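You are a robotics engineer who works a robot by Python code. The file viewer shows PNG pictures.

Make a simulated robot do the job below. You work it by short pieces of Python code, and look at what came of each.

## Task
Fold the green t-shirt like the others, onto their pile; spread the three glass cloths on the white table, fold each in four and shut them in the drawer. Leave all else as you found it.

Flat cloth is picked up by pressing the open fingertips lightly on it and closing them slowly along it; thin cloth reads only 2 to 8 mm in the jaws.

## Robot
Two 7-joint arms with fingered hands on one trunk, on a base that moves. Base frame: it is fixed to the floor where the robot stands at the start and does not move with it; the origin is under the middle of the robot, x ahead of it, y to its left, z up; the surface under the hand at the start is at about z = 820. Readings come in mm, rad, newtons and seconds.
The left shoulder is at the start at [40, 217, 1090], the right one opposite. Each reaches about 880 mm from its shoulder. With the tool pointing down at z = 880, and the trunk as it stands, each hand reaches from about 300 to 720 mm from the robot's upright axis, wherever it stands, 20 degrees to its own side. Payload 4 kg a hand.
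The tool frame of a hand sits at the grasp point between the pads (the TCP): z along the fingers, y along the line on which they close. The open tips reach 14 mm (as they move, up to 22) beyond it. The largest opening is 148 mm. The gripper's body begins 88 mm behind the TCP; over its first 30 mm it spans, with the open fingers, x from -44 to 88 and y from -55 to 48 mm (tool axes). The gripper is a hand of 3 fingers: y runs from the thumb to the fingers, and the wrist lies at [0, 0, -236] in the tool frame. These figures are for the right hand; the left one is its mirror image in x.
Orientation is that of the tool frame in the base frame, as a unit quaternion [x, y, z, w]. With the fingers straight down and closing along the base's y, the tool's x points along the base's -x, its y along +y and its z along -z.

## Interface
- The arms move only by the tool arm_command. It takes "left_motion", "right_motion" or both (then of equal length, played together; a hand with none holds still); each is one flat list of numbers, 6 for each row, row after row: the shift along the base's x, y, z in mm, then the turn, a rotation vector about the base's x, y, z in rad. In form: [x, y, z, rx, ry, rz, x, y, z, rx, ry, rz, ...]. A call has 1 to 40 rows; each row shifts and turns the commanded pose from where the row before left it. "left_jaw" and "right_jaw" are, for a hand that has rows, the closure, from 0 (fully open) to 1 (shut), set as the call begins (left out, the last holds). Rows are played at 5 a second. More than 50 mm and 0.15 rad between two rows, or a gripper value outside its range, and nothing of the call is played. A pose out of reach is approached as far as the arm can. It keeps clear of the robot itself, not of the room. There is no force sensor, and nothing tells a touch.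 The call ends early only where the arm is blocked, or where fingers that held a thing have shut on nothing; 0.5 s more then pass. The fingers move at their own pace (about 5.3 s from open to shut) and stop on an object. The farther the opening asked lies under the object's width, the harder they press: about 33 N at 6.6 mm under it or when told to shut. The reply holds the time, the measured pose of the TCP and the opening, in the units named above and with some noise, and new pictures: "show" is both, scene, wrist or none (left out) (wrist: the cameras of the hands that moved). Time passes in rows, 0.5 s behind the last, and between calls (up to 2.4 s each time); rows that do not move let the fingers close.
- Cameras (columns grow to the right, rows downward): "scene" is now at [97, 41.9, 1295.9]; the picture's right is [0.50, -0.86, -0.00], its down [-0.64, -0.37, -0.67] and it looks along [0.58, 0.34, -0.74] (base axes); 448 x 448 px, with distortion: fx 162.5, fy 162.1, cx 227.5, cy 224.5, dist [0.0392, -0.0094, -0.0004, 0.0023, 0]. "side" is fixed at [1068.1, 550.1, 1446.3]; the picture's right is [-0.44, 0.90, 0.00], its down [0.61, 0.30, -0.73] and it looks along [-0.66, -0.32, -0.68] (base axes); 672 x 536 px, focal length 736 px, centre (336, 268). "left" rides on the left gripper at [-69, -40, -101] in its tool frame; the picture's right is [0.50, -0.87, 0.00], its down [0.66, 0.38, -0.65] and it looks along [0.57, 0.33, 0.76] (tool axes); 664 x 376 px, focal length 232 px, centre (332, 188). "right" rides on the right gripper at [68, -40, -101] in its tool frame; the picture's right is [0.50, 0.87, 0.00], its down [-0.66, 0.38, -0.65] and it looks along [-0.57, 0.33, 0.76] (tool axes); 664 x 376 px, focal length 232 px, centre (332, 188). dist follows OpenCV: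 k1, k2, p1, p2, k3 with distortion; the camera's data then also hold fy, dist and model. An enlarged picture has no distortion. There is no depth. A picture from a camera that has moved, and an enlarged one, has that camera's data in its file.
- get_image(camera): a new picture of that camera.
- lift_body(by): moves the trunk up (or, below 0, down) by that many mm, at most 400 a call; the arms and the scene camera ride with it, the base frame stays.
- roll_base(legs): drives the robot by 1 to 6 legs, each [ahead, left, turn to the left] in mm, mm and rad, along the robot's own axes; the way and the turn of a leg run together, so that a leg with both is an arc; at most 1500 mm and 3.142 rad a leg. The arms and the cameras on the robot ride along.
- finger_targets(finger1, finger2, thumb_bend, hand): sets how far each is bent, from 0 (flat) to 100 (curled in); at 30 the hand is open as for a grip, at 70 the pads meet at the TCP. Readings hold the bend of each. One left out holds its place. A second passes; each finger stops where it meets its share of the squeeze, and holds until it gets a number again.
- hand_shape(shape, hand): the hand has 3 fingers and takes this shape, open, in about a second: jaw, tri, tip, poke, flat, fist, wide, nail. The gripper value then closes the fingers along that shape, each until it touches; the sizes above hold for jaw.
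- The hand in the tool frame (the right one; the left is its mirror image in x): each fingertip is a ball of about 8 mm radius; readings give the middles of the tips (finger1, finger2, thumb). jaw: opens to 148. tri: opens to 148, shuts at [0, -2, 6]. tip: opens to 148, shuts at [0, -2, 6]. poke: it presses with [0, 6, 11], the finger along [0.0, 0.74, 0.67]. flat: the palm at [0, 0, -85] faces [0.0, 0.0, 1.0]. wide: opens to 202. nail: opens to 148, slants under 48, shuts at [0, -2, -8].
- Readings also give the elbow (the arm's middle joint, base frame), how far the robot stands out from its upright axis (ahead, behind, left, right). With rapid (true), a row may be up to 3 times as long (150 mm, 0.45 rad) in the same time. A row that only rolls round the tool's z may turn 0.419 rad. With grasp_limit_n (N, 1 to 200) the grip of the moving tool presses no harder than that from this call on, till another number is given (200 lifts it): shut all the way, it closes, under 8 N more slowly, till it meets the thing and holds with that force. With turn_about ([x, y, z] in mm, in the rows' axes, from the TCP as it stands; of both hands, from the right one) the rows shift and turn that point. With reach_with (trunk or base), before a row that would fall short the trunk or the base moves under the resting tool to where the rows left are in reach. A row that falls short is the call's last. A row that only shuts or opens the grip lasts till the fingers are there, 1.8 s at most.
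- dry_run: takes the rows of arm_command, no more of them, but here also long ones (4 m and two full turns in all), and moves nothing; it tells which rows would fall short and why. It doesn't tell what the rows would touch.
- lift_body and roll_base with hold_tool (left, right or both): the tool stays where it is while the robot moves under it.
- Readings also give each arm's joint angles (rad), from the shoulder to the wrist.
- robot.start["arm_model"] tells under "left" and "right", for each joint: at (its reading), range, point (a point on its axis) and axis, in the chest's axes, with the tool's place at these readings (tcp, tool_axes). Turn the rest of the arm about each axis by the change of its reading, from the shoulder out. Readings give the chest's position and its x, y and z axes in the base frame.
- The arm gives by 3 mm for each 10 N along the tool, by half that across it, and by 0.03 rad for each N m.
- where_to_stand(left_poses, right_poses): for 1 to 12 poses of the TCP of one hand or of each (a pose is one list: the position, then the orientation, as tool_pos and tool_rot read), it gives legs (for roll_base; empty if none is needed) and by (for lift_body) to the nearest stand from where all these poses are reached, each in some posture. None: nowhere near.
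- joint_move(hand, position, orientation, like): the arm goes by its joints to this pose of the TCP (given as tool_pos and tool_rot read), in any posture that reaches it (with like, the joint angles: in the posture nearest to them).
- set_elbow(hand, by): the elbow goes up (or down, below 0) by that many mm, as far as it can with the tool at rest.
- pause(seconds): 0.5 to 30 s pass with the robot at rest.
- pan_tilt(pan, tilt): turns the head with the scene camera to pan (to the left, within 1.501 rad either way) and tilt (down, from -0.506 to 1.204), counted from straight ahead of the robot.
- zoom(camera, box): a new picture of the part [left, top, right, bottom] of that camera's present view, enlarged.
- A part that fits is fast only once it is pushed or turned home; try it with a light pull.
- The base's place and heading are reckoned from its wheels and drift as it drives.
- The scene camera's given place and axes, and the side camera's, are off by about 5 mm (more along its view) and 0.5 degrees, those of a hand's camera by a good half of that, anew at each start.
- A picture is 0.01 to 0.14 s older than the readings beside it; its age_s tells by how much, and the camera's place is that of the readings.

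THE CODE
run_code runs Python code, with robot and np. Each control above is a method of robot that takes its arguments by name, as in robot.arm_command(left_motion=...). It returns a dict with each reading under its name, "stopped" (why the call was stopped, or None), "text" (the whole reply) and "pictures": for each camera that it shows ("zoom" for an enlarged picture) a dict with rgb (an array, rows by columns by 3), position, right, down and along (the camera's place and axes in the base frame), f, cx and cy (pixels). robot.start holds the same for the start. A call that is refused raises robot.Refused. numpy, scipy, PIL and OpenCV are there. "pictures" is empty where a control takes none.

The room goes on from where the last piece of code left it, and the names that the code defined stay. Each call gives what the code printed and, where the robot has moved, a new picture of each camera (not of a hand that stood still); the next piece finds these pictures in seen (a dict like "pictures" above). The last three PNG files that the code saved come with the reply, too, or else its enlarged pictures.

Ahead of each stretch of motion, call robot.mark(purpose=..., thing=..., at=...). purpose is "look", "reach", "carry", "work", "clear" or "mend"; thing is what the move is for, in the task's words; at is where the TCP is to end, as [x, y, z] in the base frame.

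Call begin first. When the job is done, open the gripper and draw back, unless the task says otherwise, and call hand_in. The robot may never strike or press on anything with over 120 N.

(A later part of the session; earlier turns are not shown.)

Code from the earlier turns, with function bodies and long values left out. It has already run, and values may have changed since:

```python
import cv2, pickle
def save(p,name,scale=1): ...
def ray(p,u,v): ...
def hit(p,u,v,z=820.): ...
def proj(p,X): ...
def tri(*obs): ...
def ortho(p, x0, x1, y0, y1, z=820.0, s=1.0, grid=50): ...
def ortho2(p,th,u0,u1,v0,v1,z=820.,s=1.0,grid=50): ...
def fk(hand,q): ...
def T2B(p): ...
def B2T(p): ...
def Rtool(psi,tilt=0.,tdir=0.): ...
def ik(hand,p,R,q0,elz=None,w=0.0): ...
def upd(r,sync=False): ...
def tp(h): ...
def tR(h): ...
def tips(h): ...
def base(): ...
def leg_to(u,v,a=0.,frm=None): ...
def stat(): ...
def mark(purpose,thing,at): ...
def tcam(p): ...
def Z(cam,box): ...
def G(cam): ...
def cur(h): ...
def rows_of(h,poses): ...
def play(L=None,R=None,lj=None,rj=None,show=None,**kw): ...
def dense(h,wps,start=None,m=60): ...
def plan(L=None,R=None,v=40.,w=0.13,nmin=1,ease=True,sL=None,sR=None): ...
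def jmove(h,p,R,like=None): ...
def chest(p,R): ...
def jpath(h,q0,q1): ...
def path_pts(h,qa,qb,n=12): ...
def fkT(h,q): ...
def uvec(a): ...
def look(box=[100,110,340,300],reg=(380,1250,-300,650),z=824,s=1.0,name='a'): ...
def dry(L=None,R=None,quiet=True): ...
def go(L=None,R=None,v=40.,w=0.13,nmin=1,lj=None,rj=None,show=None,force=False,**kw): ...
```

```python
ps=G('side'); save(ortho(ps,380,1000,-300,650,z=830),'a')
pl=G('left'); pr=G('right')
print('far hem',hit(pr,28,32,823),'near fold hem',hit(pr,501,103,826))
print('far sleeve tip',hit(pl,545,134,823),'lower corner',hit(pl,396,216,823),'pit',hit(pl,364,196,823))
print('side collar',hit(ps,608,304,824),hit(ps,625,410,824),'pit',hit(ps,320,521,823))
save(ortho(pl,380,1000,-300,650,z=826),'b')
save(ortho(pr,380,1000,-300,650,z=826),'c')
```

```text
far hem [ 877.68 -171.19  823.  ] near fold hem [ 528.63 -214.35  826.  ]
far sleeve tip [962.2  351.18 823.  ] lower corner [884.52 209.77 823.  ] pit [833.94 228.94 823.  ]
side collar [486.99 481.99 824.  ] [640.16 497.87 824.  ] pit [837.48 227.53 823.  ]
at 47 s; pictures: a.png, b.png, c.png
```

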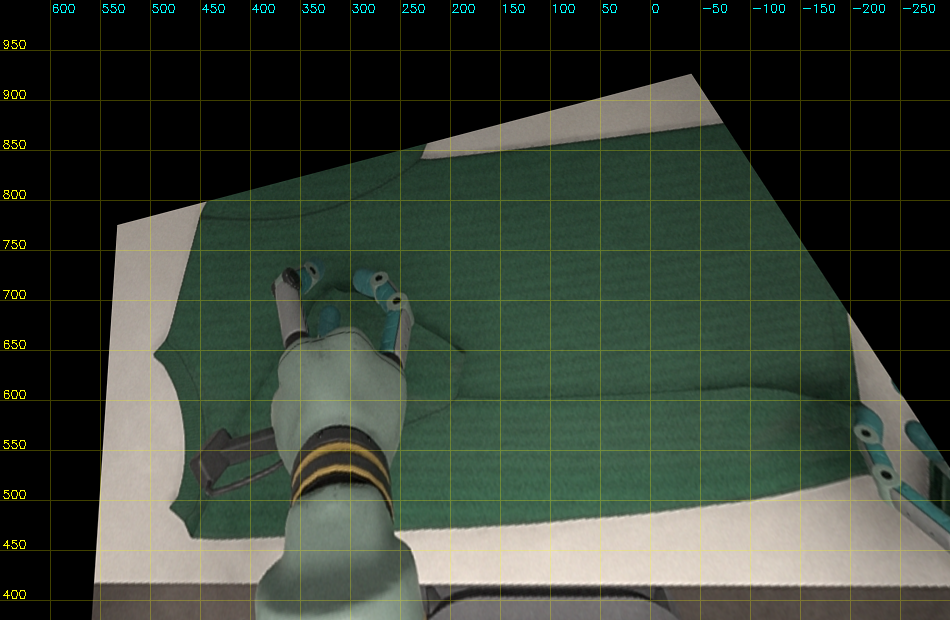

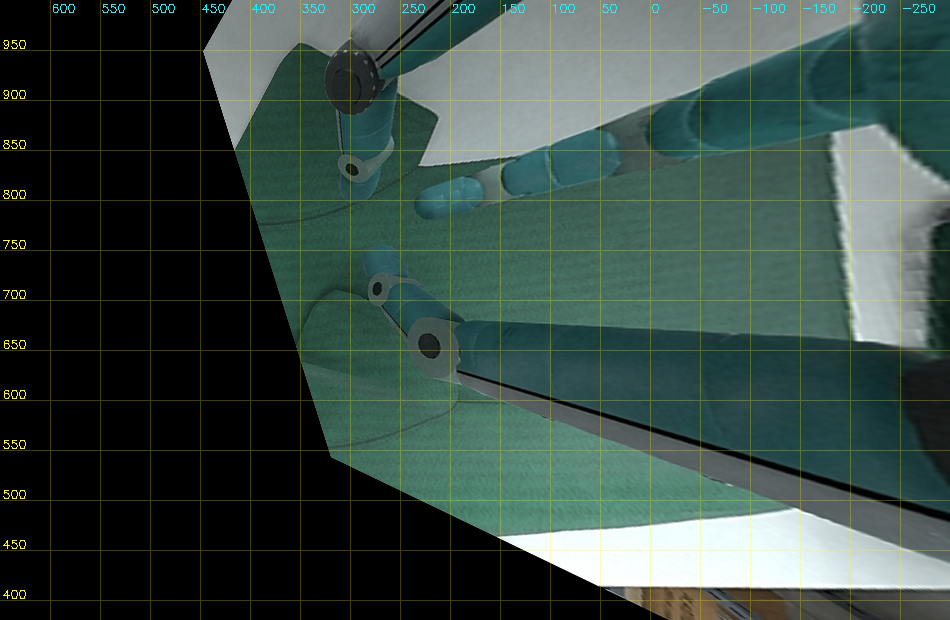

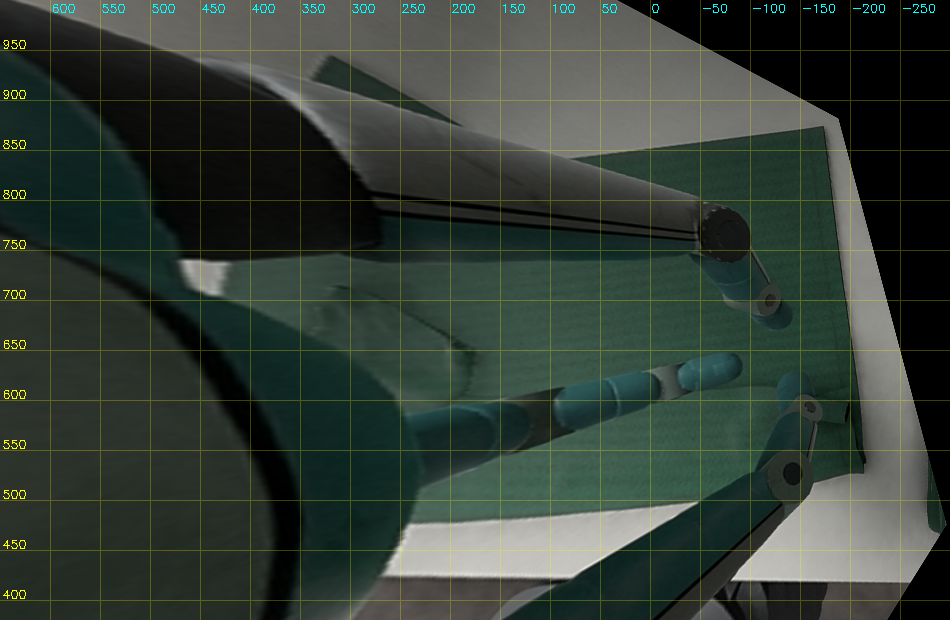

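```python
def tipr(c): return 8+74*(1-c)     # radius of the tip centres for a closure
def pair_pose(m,tdir,tilt,c,psi=None):
    """TCP pose such that the middle between the two low fingertips is at m; thumb on the high side (toward tdir)"""
    R=Rtool(180+tdir if psi is None else psi,tilt,tdir)
    R0=Rtool(180+tdir if psi is None else psi)
    loc=R0.T@(-uvec(tdir)*tipr(c)/2)+np.array([0,0,6.])
    return (np.array(m,float)-R@loc,R)
mL=np.array([962,351,829.])+23*uvec(196); mR=np.array([878,-171,829.])+23*uvec(141)
gl=pair_pose(mL,16,34,0.79); gr=pair_pose(mR,-39,20,0.79)
print(gl[0],gr[0])
mark('reach','green t-shirt (far sleeve and hem corner)',gl[0])
a,b=plan(L=[(gl[0]+[-20,-3,45],gl[1]),(gl[0]+[0,0,14],gl[1])],R=[(gr[0]+[-25,0,45],gr[1]),(gr[0]+[0,0,14],gr[1])],v=35)
if dry(a+[gl],b+[gr]):
    play(a,b); stat()
    pl=G('left'); pr=G('right')
    def overlay(p,pts,name,s=2,r=4):
        im=cv2.resize(p['rgb'],None,fx=s,fy=s,interpolation=cv2.INTER_CUBIC)
        for uv in proj(p,np.array(pts))[0]: cv2.circle(im,tuple(int(round(x*s)) for x in uv),r,(255,0,0),1)
        save(im,name)
    def down(h,z=823): 
        t=tips(h).copy(); t[:,2]=z; return t
    overlay(pl,list(down('left'))+[[962,351,823]],'a'); overlay(pr,list(down('right'))+[[878,-171,823]],'b')
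    print(tips('left'),tips('right'))
```

```text
[946.05 346.43 840.56] [ 867.13 -162.19  838.66]
t 49.6 stopped None base [137.16  85.01  -0.  ] chest 1087.9
left tcp [948.62 346.08 853.8 ] cmd [946.05 346.43 854.56] open 31.6 bend [61.0, 62.0, 61.0] q [1.44, 0.244, -1.248, 0.562, 1.279, -1.321, -2.119]
right tcp [ 868.09 -162.67  851.4 ] cmd [ 867.13 -162.19  852.66] open 31.2 bend [61.0, 61.0, 62.0] q [1.618, 0.291, -1.772, 0.768, -2.201, 1.588, 0.719]
[[937.   364.47 841.66]
 [948.65 325.58 841.64]
 [971.01 352.46 862.37]] [[ 847.69 -173.38  841.63]
 [ 873.86 -140.02  841.05]
 [ 887.35 -178.11  853.42]]
at 50 s; pictures: scene, right, left, side, a.png, b.png
```

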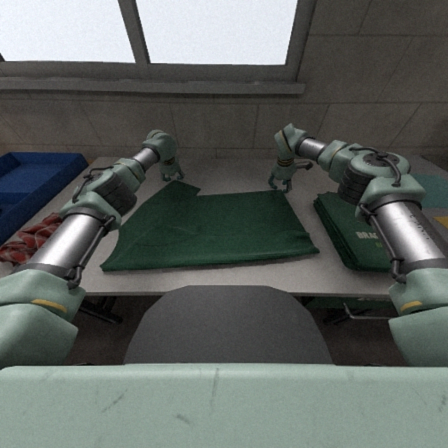

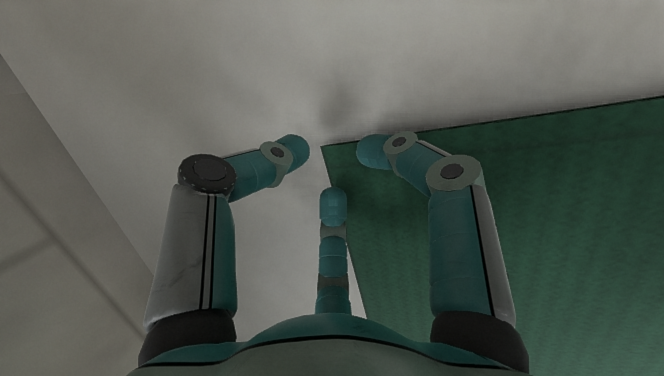

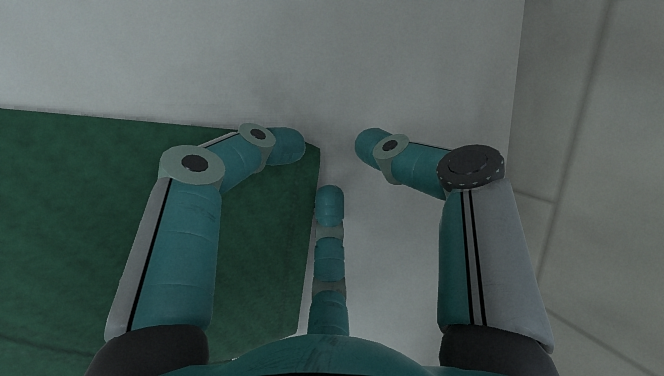

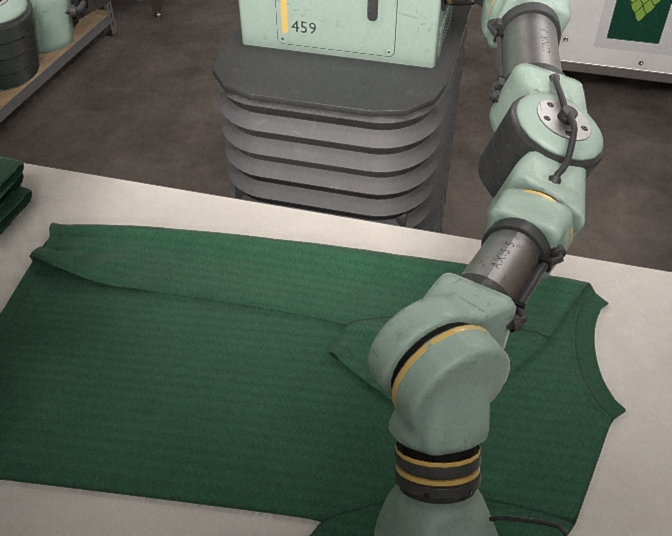

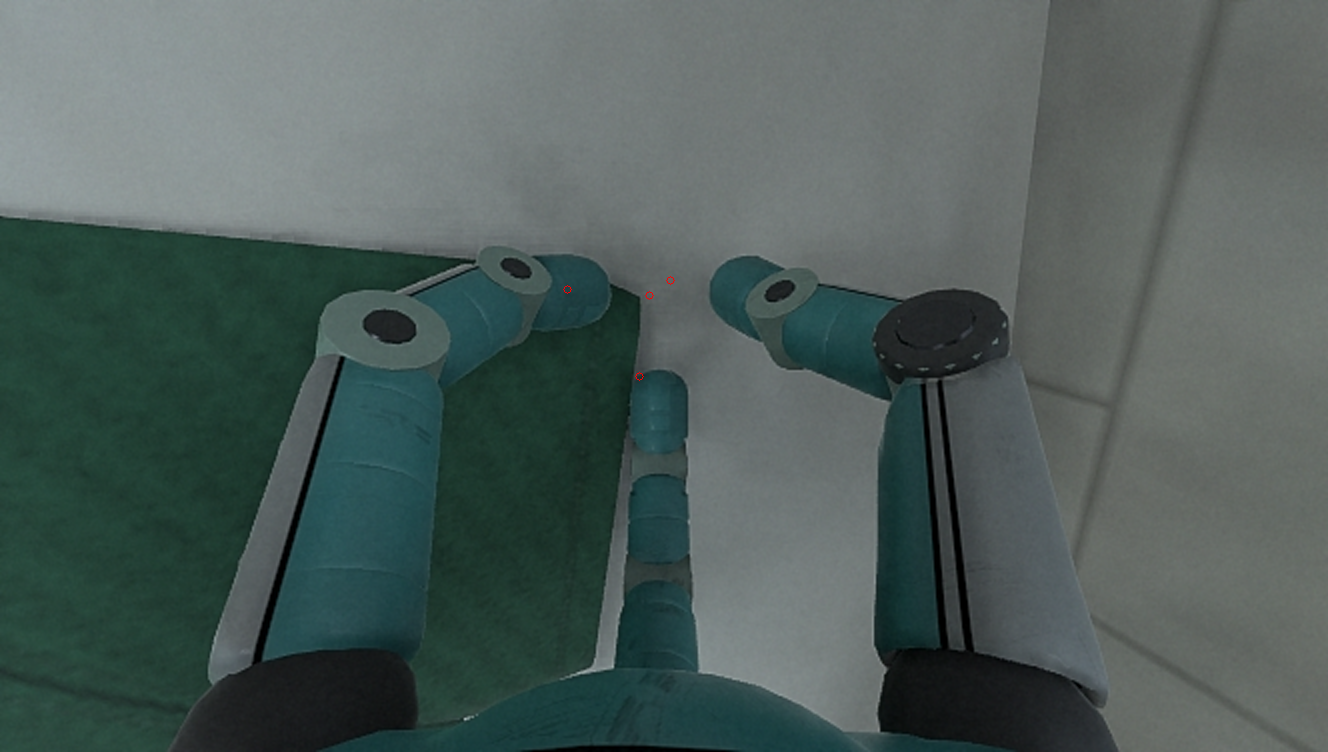

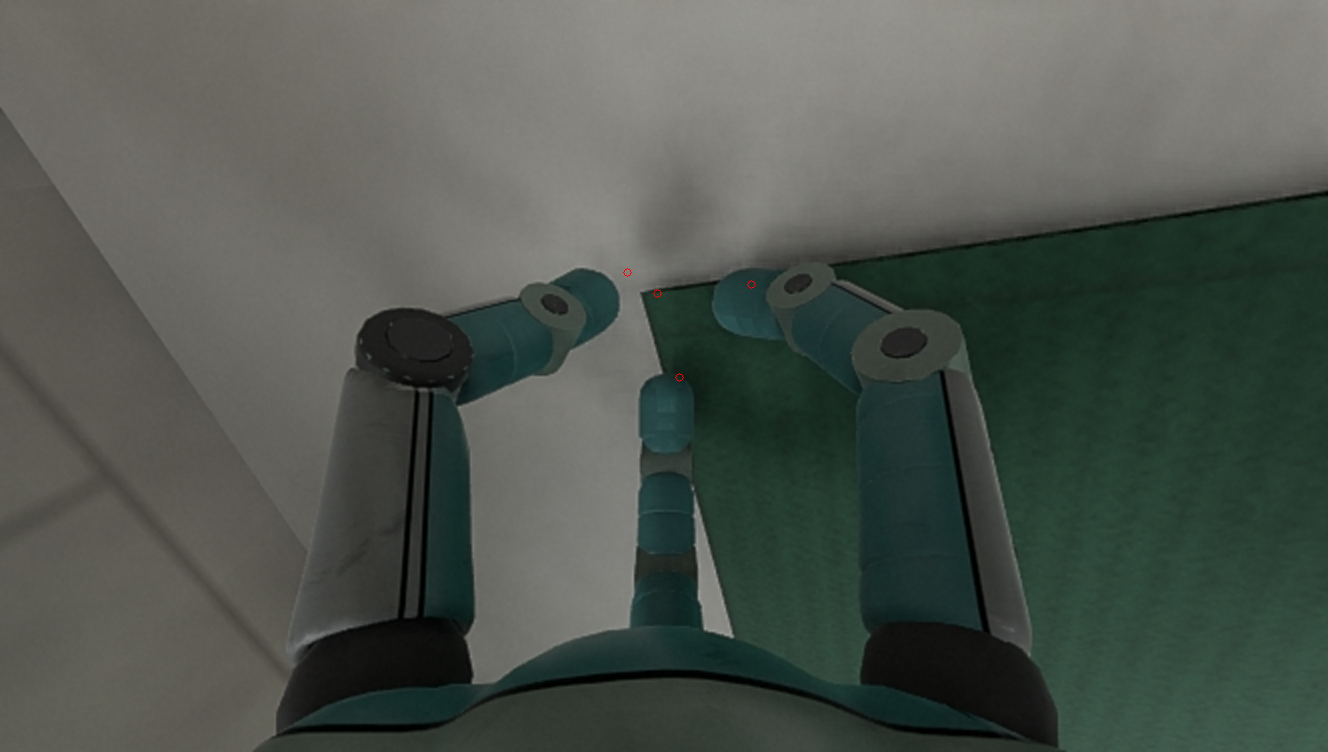

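```python
cL=hit(pl,320,148.5,823); cR=hit(pr,320.5,146,823); print(cL,cR)
mL=np.r_[cL[:2],829.]+28*uvec(194)-[2,0,0]; mR=np.r_[cR[:2],829.]+25*uvec(141)
def close_rows(m,tdir,tilt,c0,psi=None,extra=1):
    n=int(np.ceil((1-c0)*5.3*5))
    return [pair_pose(m,tdir,tilt,c0+(1-c0)*min(1,(i+1)/n),psi) for i in range(n+extra)]
gl=pair_pose(mL,16,34,0.79); gr=pair_pose(mR,-39,20,0.79)
play([(gl[0]+[0,0,z],gl[1]) for z in (7,2,0)],[(gr[0]+[0,0,z],gr[1]) for z in (7,2,0)]); print(tips('left'),tips('right'))
mark('work','green t-shirt (pinch)',gl[0])
play(close_rows(mL,16,34,0.79),close_rows(mR,-39,20,0.79),lj=1,rj=1); stat(); print(tips('left'),tips('right'))
go(L=[cur('left')[0]+[-8,-1,28]],R=[cur('right')[0]+[-8,-1,24]],v=15); stat()
save(Z('left',[262,100,402,200]),'a'); save(Z('right',[262,100,402,200]),'b')
```

```text
[958.69 351.8  823.  ] [ 883.46 -171.35  823.  ]
[[925.33 364.61 830.68]
 [937.27 325.59 831.06]
 [959.19 353.28 849.83]] [[ 852.16 -170.66  832.2 ]
 [ 878.37 -139.89  831.5 ]
 [ 891.15 -176.02  842.6 ]]
t 52.8 stopped None base [137.16  85.01  -0.  ] chest 1087.9
left tcp [930.03 344.45 838.5 ] cmd [929.48 345.02 836.21] open 0.0 bend [69.0, 69.0, 70.0] q [1.388, 0.33, -1.262, 0.775, 1.258, -1.379, -1.977]
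right tcp [ 865.8  -155.88  838.  ] cmd [ 865.35 -156.69  836.01] open 0.0 bend [71.0, 70.0, 70.0] q [1.595, 0.286, -1.772, 0.778, -2.211, 1.564, 0.761]
[[930.86 351.97 829.95]
 [934.33 337.57 830.59]
 [937.99 347.38 834.57]] [[ 861.74 -160.94  832.67]
 [ 870.84 -151.06  830.68]
 [ 870.44 -160.15  834.77]]
t 54.7 stopped None base [137.16  85.01  -0.  ] chest 1087.9
left tcp [920.94 343.94 864.6 ] cmd [921.48 344.02 864.21] open 0.0 bend [69.0, 70.0, 70.0] q [1.412, 0.377, -1.248, 0.895, 1.295, -1.484, -1.899]
right tcp [ 858.04 -157.37  859.5 ] cmd [ 857.35 -157.69  860.01] open 0.0 bend [71.0, 70.0, 70.0] q [1.642, 0.326, -1.782, 0.874, -2.215, 1.611, 0.784]
at 55 s; pictures: scene, right, left, side, a.png, b.png
```

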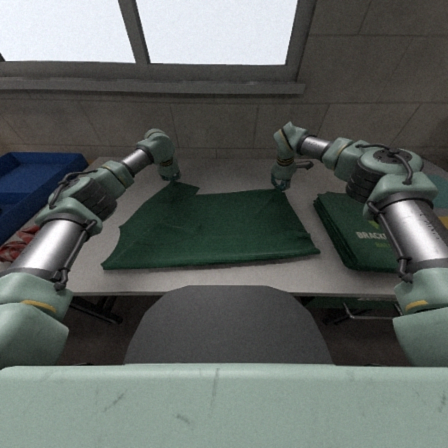

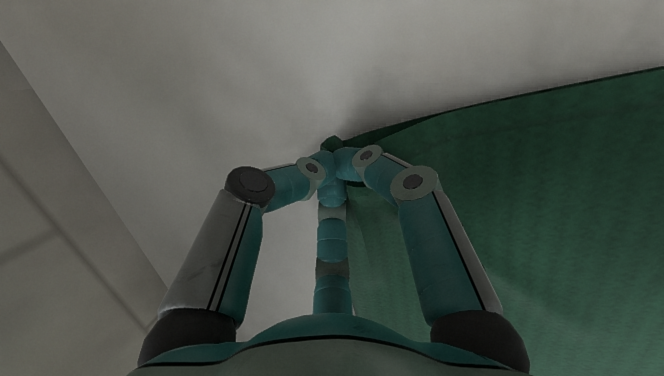

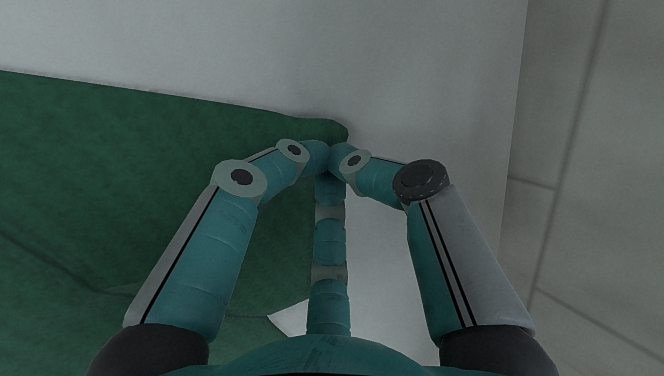

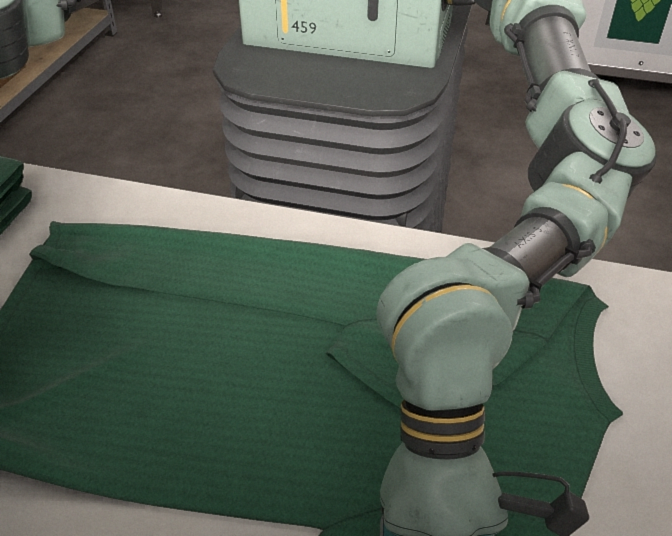

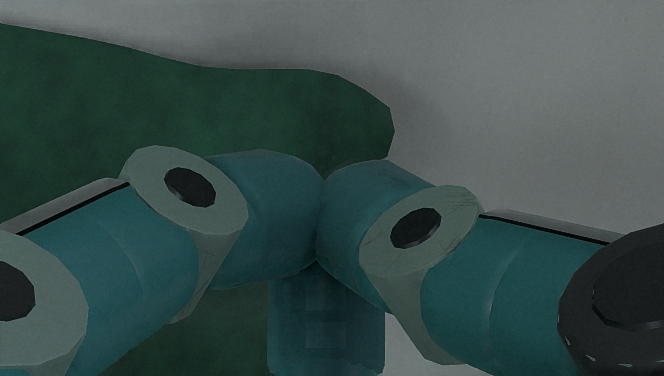

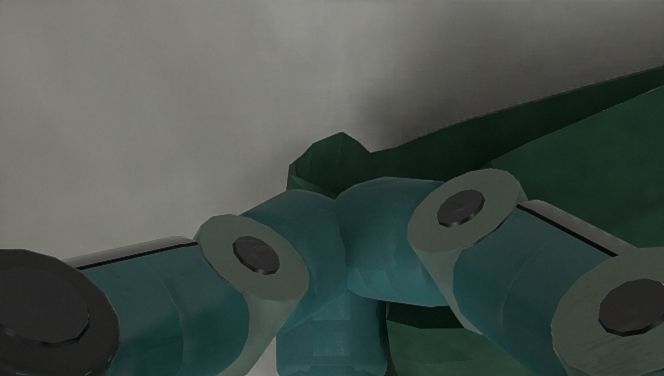

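```python
save(Z('scene',[145,150,215,220]),'a',1.6); save(Z('scene',[250,155,320,225]),'b',1.6)
```

```text
at 55 s; pictures: a.png, b.png
```

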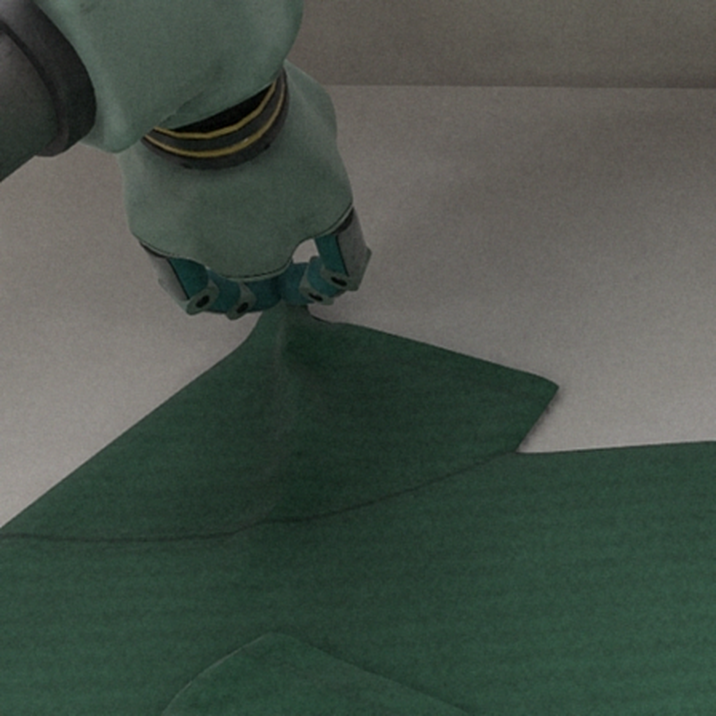

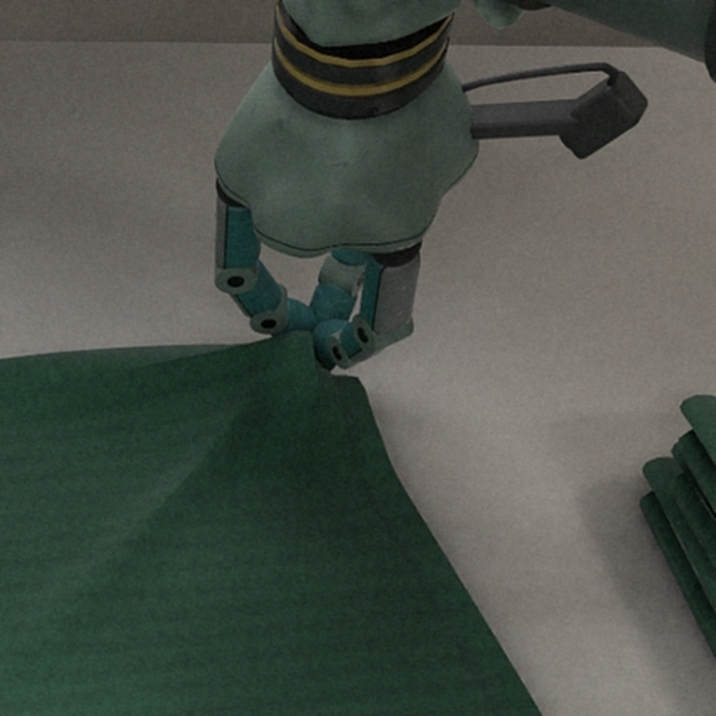

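```python
nh=uvec(6); ah=uvec(96)
def NA(n,a,z): return n*nh+a*ah+np.array([0,0,z])
mark('work','green t-shirt (fold the far side in)',NA(574,246,858))
go(L=[NA(895,246,920)],R=[NA(815,-246,876)],v=25); stat()
save(Z('scene',[130,130,330,280]),'a',2)
```

```text
t 57.1 stopped None base [137.16  85.01  -0.  ] chest 1088.6
left tcp [864.19 337.81 920.8 ] cmd [864.38 338.21 920.  ] open 0.0 bend [69.0, 70.0, 70.0] q [1.471, 0.534, -1.272, 1.302, 1.457, -1.759, -1.597]
right tcp [ 836.37 -159.09  875.5 ] cmd [ 836.25 -159.46  876.  ] open 0.0 bend [71.0, 70.0, 70.0] q [1.688, 0.401, -1.794, 1.054, -2.234, 1.655, 0.86]
at 57 s; pictures: scene, right, left, side, a.png
```

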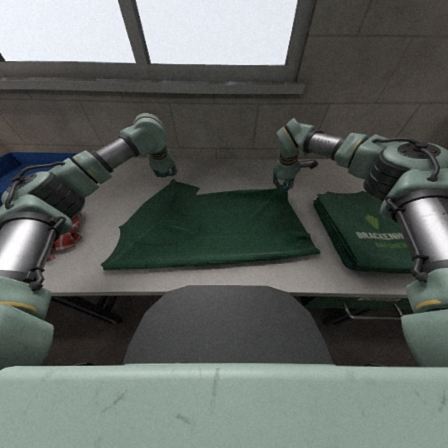

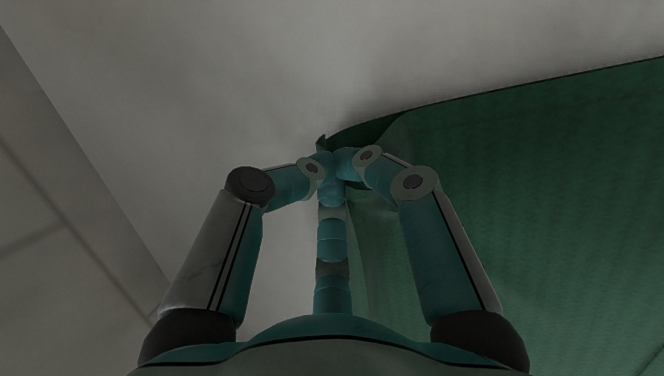

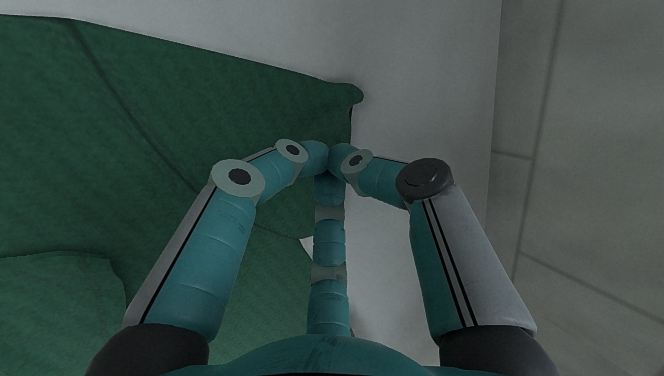

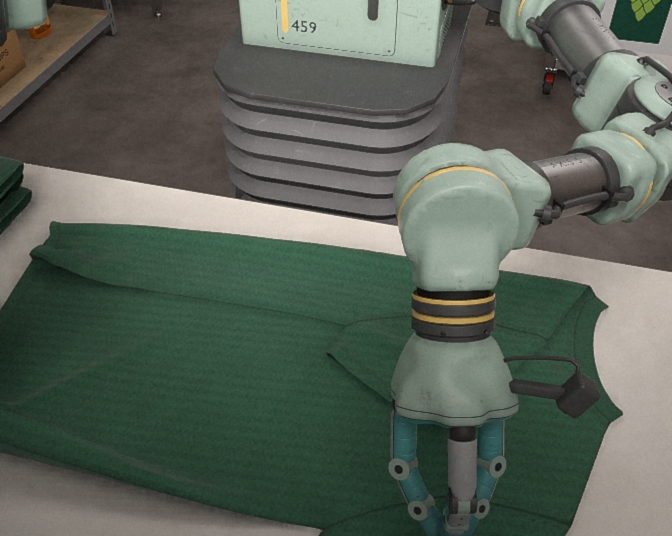

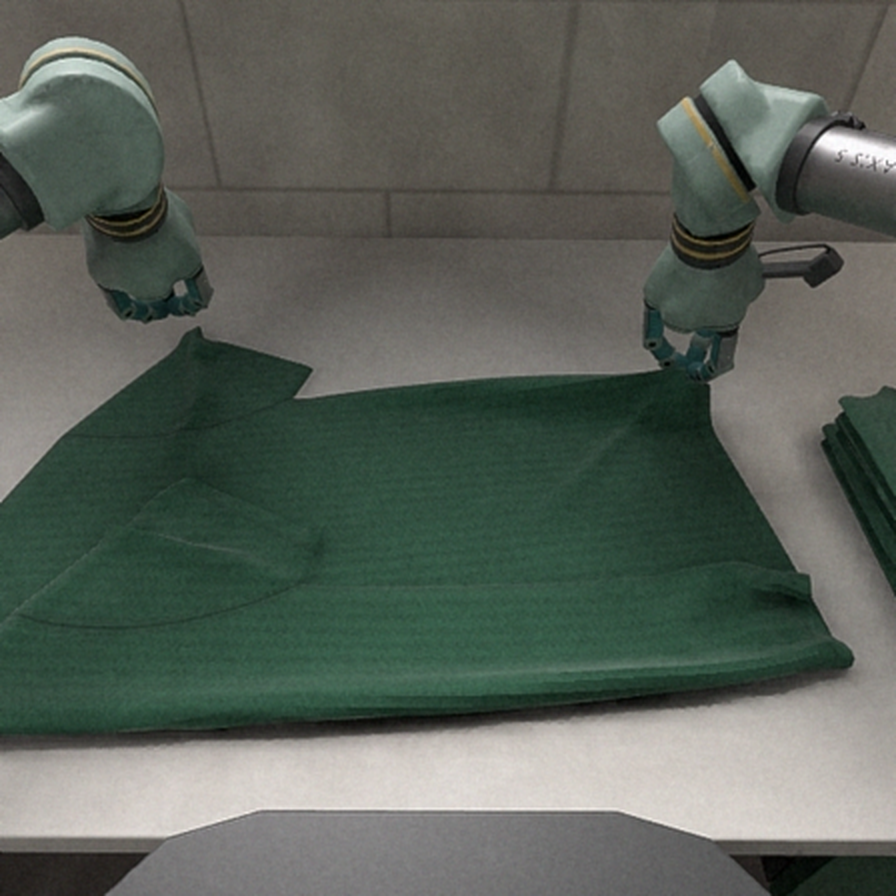

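```python
pl=G('left'); pz=Z('scene',[150,165,210,225]); save(pz,'a',1.5); save(ortho(pl,750,1050,150,500,z=824,s=2.5),'b'); save(Z('right',[270,90,430,210]),'c')
```

```text
at 57 s; pictures: a.png, b.png, c.png
```

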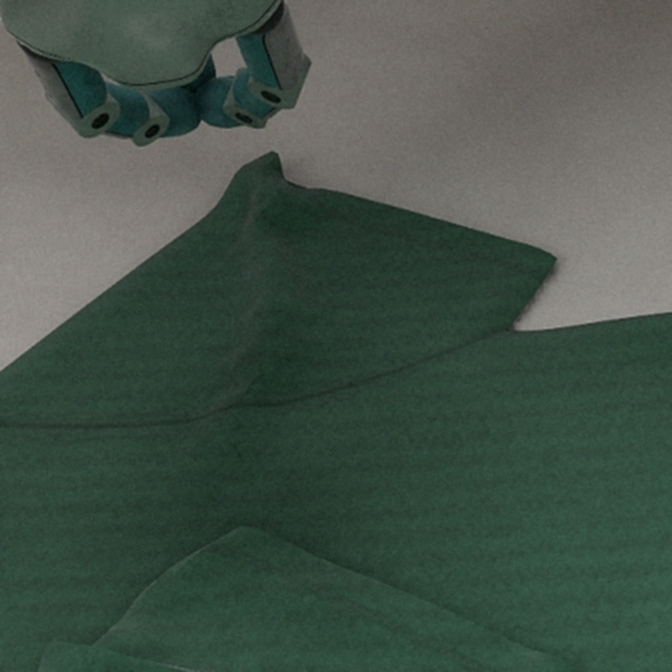

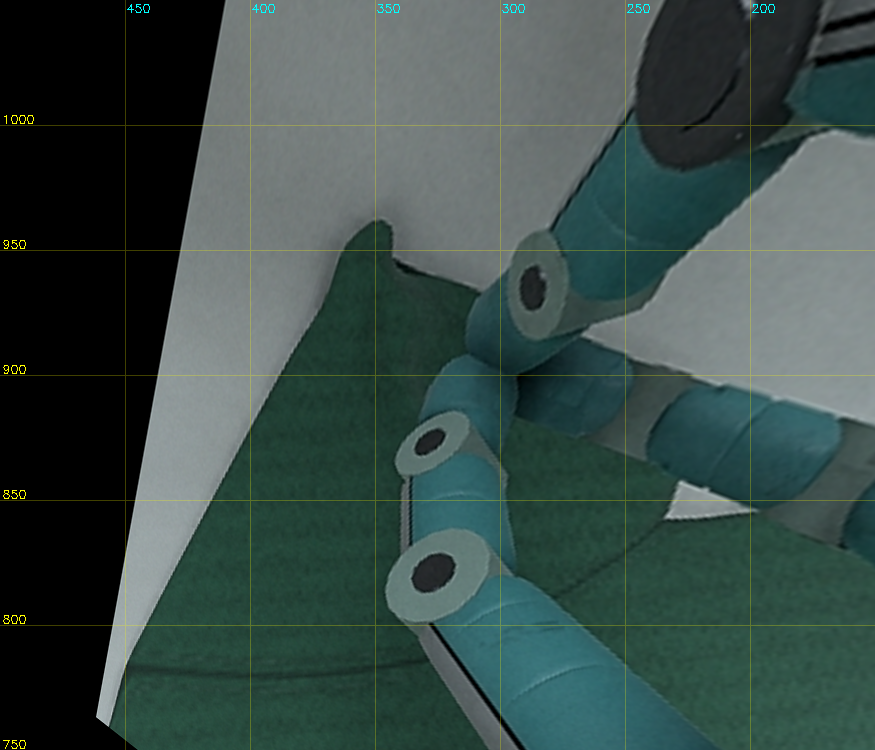

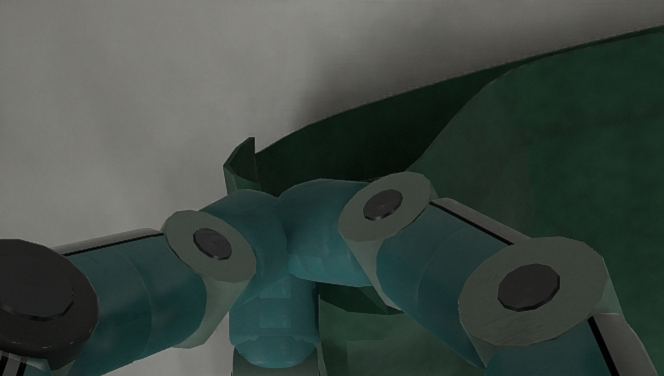

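```python
mL=np.array([911,339,828.5])
gl=pair_pose(mL,16,29,0.62)
mark('mend','green t-shirt (far sleeve, pinch again)',gl[0])
a,b=plan(L=[(gl[0]+[-8,0,35],gl[1]),(gl[0]+[0,0,8],gl[1])],v=18,nmin=10)
a+=[(gl[0]+[0,0,z],gl[1]) for z in (3,0)]
cr=close_rows(mL,16,29,0.62)
if dry(a+cr):
    play(a,None,lj=0.62); print(tips('left'))
    play(cr,None,lj=1); stat(); print(tips('left'))
    mark('work','green t-shirt (fold the far side in)',NA(590,246,858))
    go(L=[NA(925,243,862),NA(893,243,905)],v=20); stat()
    save(Z('scene',[130,130,330,280]),'a',2)
```

```text
[[903.16 369.68 830.97]
 [920.46 308.9  829.7 ]
 [957.15 351.66 856.63]]
t 62.9 stopped None base [137.16  85.01  -0.  ] chest 1088.6
left tcp [912.08 337.99 838.2 ] cmd [911.57 339.16 835.69] open 0.0 bend [69.0, 70.0, 70.0] q [1.395, 0.34, -1.244, 0.808, 1.353, -1.497, -1.95]
right tcp [ 836.11 -159.34  875.5 ] cmd [ 836.25 -159.46  876.  ] open 0.0 bend [71.0, 70.0, 70.0] q [1.688, 0.401, -1.794, 1.052, -2.234, 1.655, 0.86]
[[910.31 346.56 830.47]
 [914.97 331.45 831.73]
 [923.49 341.27 837.04]]
t 64.6 stopped None base [137.16  85.01  -0.  ] chest 1088.6
left tcp [862.83 335.13 905.3 ] cmd [862.71 335.01 905.  ] open 0.0 bend [69.0, 70.0, 70.0] q [1.454, 0.494, -1.236, 1.21, 1.515, -1.798, -1.649]
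right tcp [ 836.29 -158.97  875.6 ] cmd [ 836.25 -159.46  876.  ] open 0.0 bend [71.0, 70.0, 70.0] q [1.688, 0.401, -1.794, 1.054, -2.234, 1.655, 0.86]
at 65 s; pictures: scene, left, side, a.png
```

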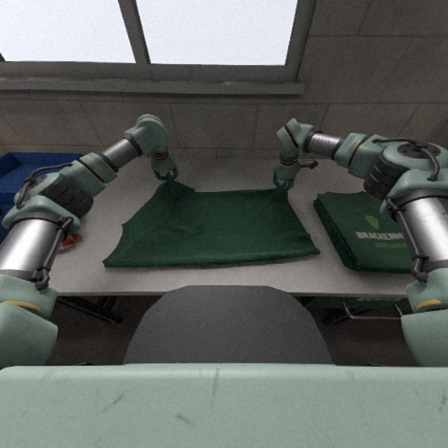

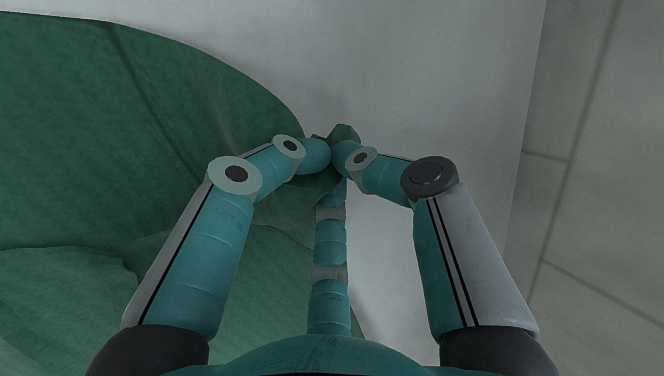

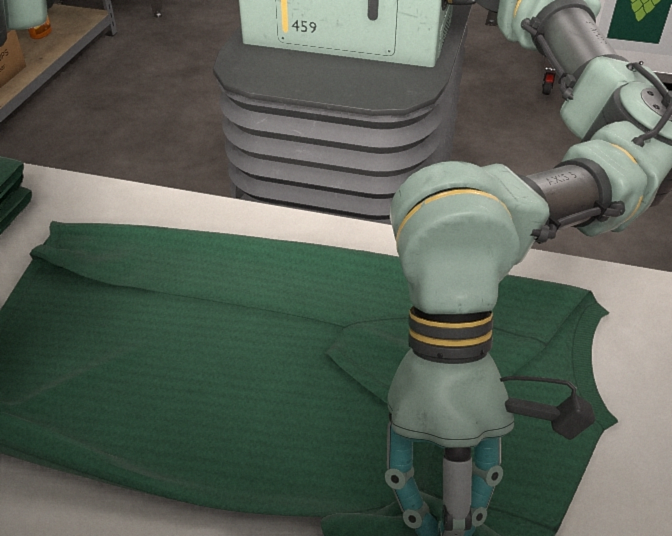

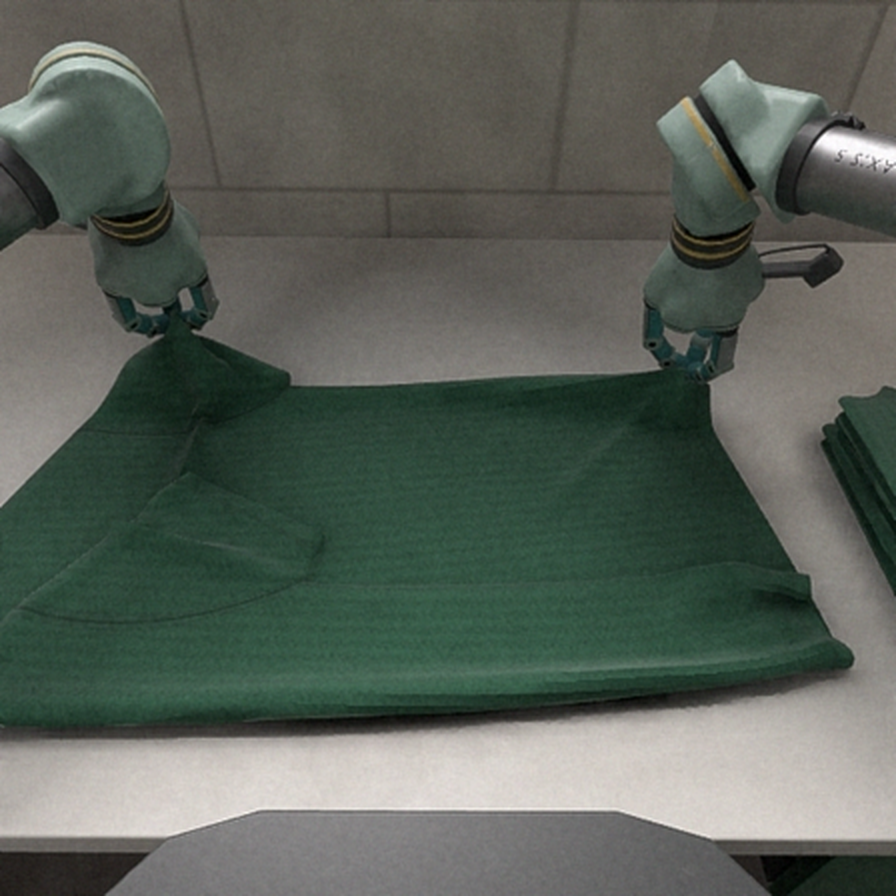

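```python
ps=G('side'); print(hit(ps,609,313,824)@nh,hit(ps,617,422,824)@nh)
mark('work','green t-shirt (fold the far side in)',NA(605,240,860))
go(L=[(NA(795,243,972),Rtool(196,29,16)),(NA(675,241,945),Rtool(190,35,10)),(NA(605,240,862),Rtool(186,42,6))],
   R=[(NA(770,-246,897),Rtool(146,26,-25)),(NA(715,-247,886),Rtool(150,36,-10)),(NA(680,-248,856),Rtool(152,45,0))],v=28); stat()
p=look(box=[70,140,350,320],reg=(380,1000,-300,650),z=828)
save(ortho(G('side'),380,1000,-300,650,z=832),'b')
```

```text
549.6007373925265 705.2017193099507
dry: left hand would fall short: row 12, 13, 14 (row 12: joint 4 at its end (1 is at the shoulder); short by 6.0 mm and 0.017 rad; the last pose is in reach with the trunk moved by 100.0 mm; with reach_with the robot looks for a place from which the rows are in reach)
left 
Traceback (most recent call last):
  File "code35", line 4, in <module>
    go(L=[(NA(795,243,972),Rtool(196,29,16)),(NA(675,241,945),Rtool(190,35,10)),(NA(605,240,862),Rtool(186,42,6))],
    ~~^^^^^^^^^^^^^^^^^^^^^^^^^^^^^^^^^^^^^^^^^^^^^^^^^^^^^^^^^^^^^^^^^^^^^^^^^^^^^^^^^^^^^^^^^^^^^^^^^^^^^^^^^^^^^
  File "code22", line 17, in go
    if not dry(a,b) and not force: raise RuntimeError('out of reach')
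                                   ^^^^^^^^^^^^^^^^^^^^^^^^^^^^^^^^^^
RuntimeError: out of reach
at 65 s; pictures: scene, side
```

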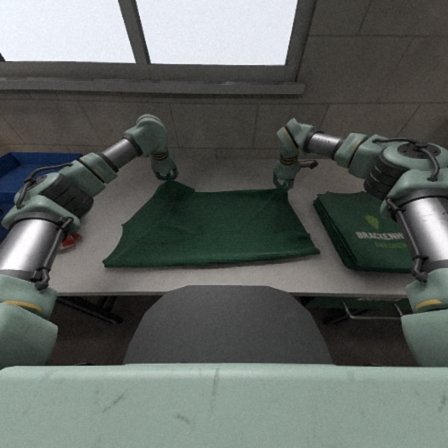

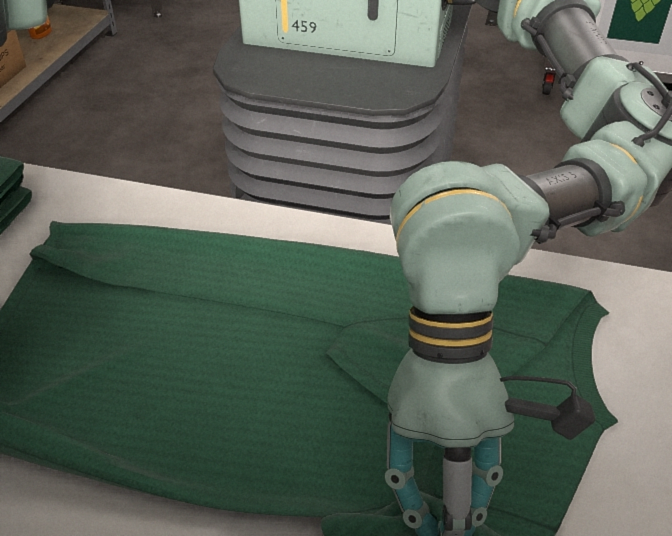

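```python
go(L=[(NA(795,243,972),Rtool(196,29,16)),(NA(678,241,945),Rtool(190,30,10)),(NA(610,240,862),Rtool(186,32,6))],
   R=[(NA(770,-246,897),Rtool(146,26,-25)),(NA(715,-247,886),Rtool(150,36,-10)),(NA(680,-248,856),Rtool(152,45,0))],v=28); stat()
p=look(box=[70,140,350,320],reg=(380,1000,-300,650),z=828)
save(ortho(G('side'),380,1000,-300,650,z=832),'b')
```

```text
t 68.9 stopped None base [137.16  85.01  -0.  ] chest 1089.1
left tcp [581.8 302.9 862.5] cmd [581.57 302.45 862.  ] open 0.0 bend [70.0, 70.0, 70.0] q [1.438, 0.895, -1.522, 2.498, 1.611, -2.058, -0.775]
right tcp [ 704.1  -175.29  857.  ] cmd [ 702.2  -175.56  856.  ] open 1.4 bend [70.0, 71.0, 70.0] q [1.775, 0.93, -2.075, 2.168, -2.868, 1.276, 1.717]
at 69 s; pictures: scene, right, left, side, a.png, b.png
```

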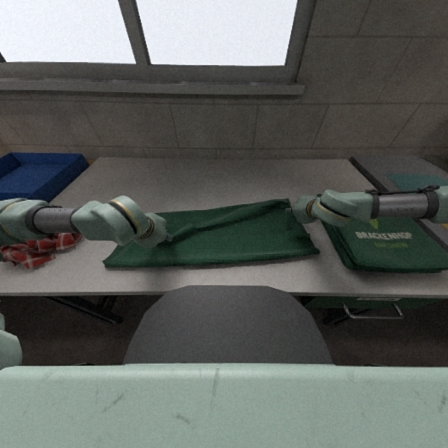

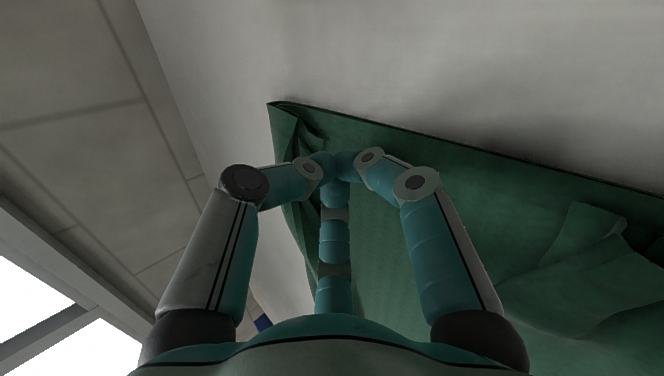

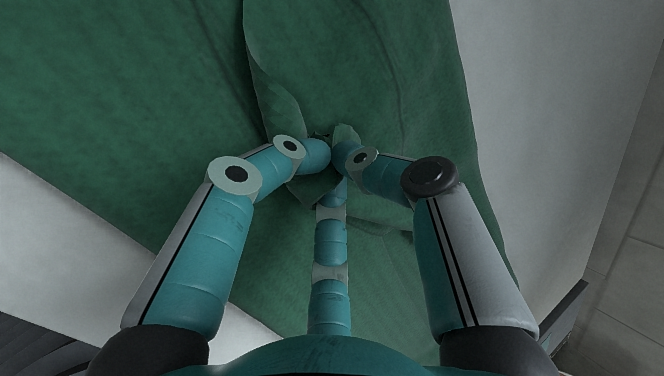

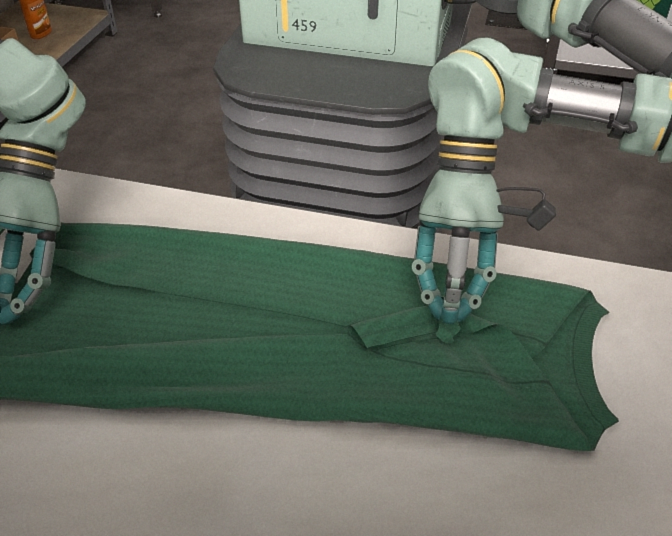

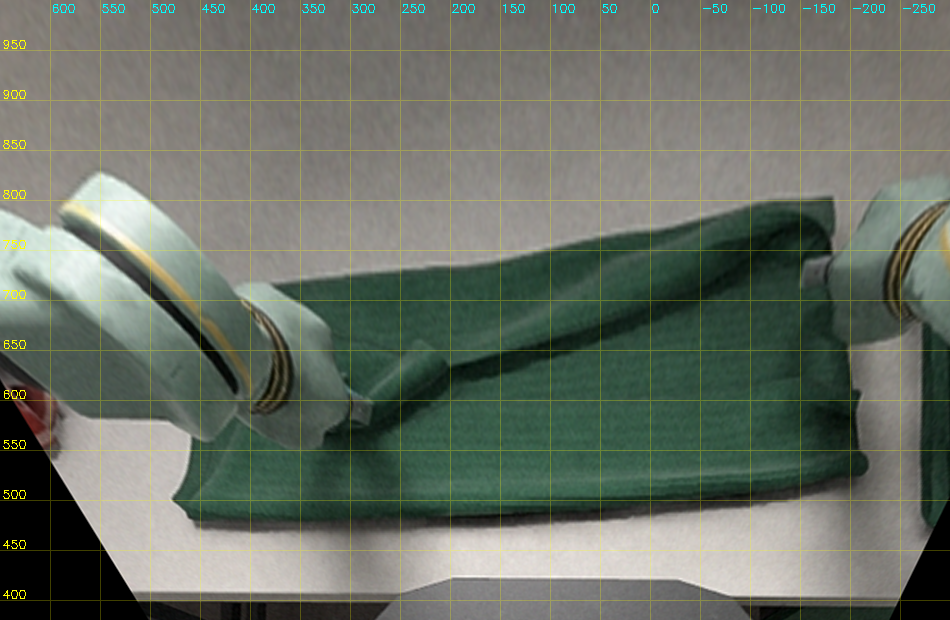

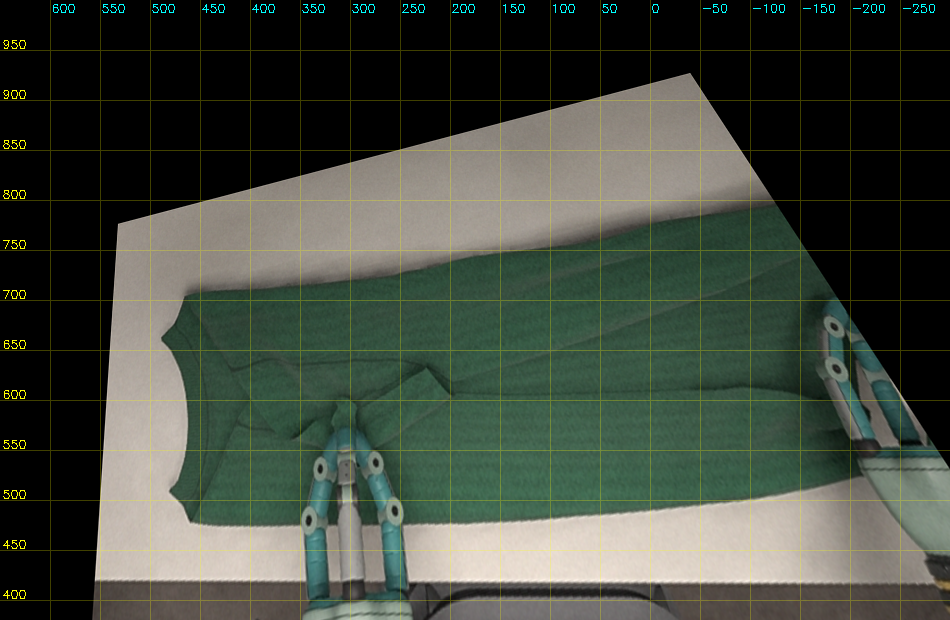

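```python
save(Z('scene',[245,180,325,260]),'a',1.8); save(Z('right',[240,80,420,260]),'b',1.5)
```

```text
at 69 s; pictures: a.png, b.png
```

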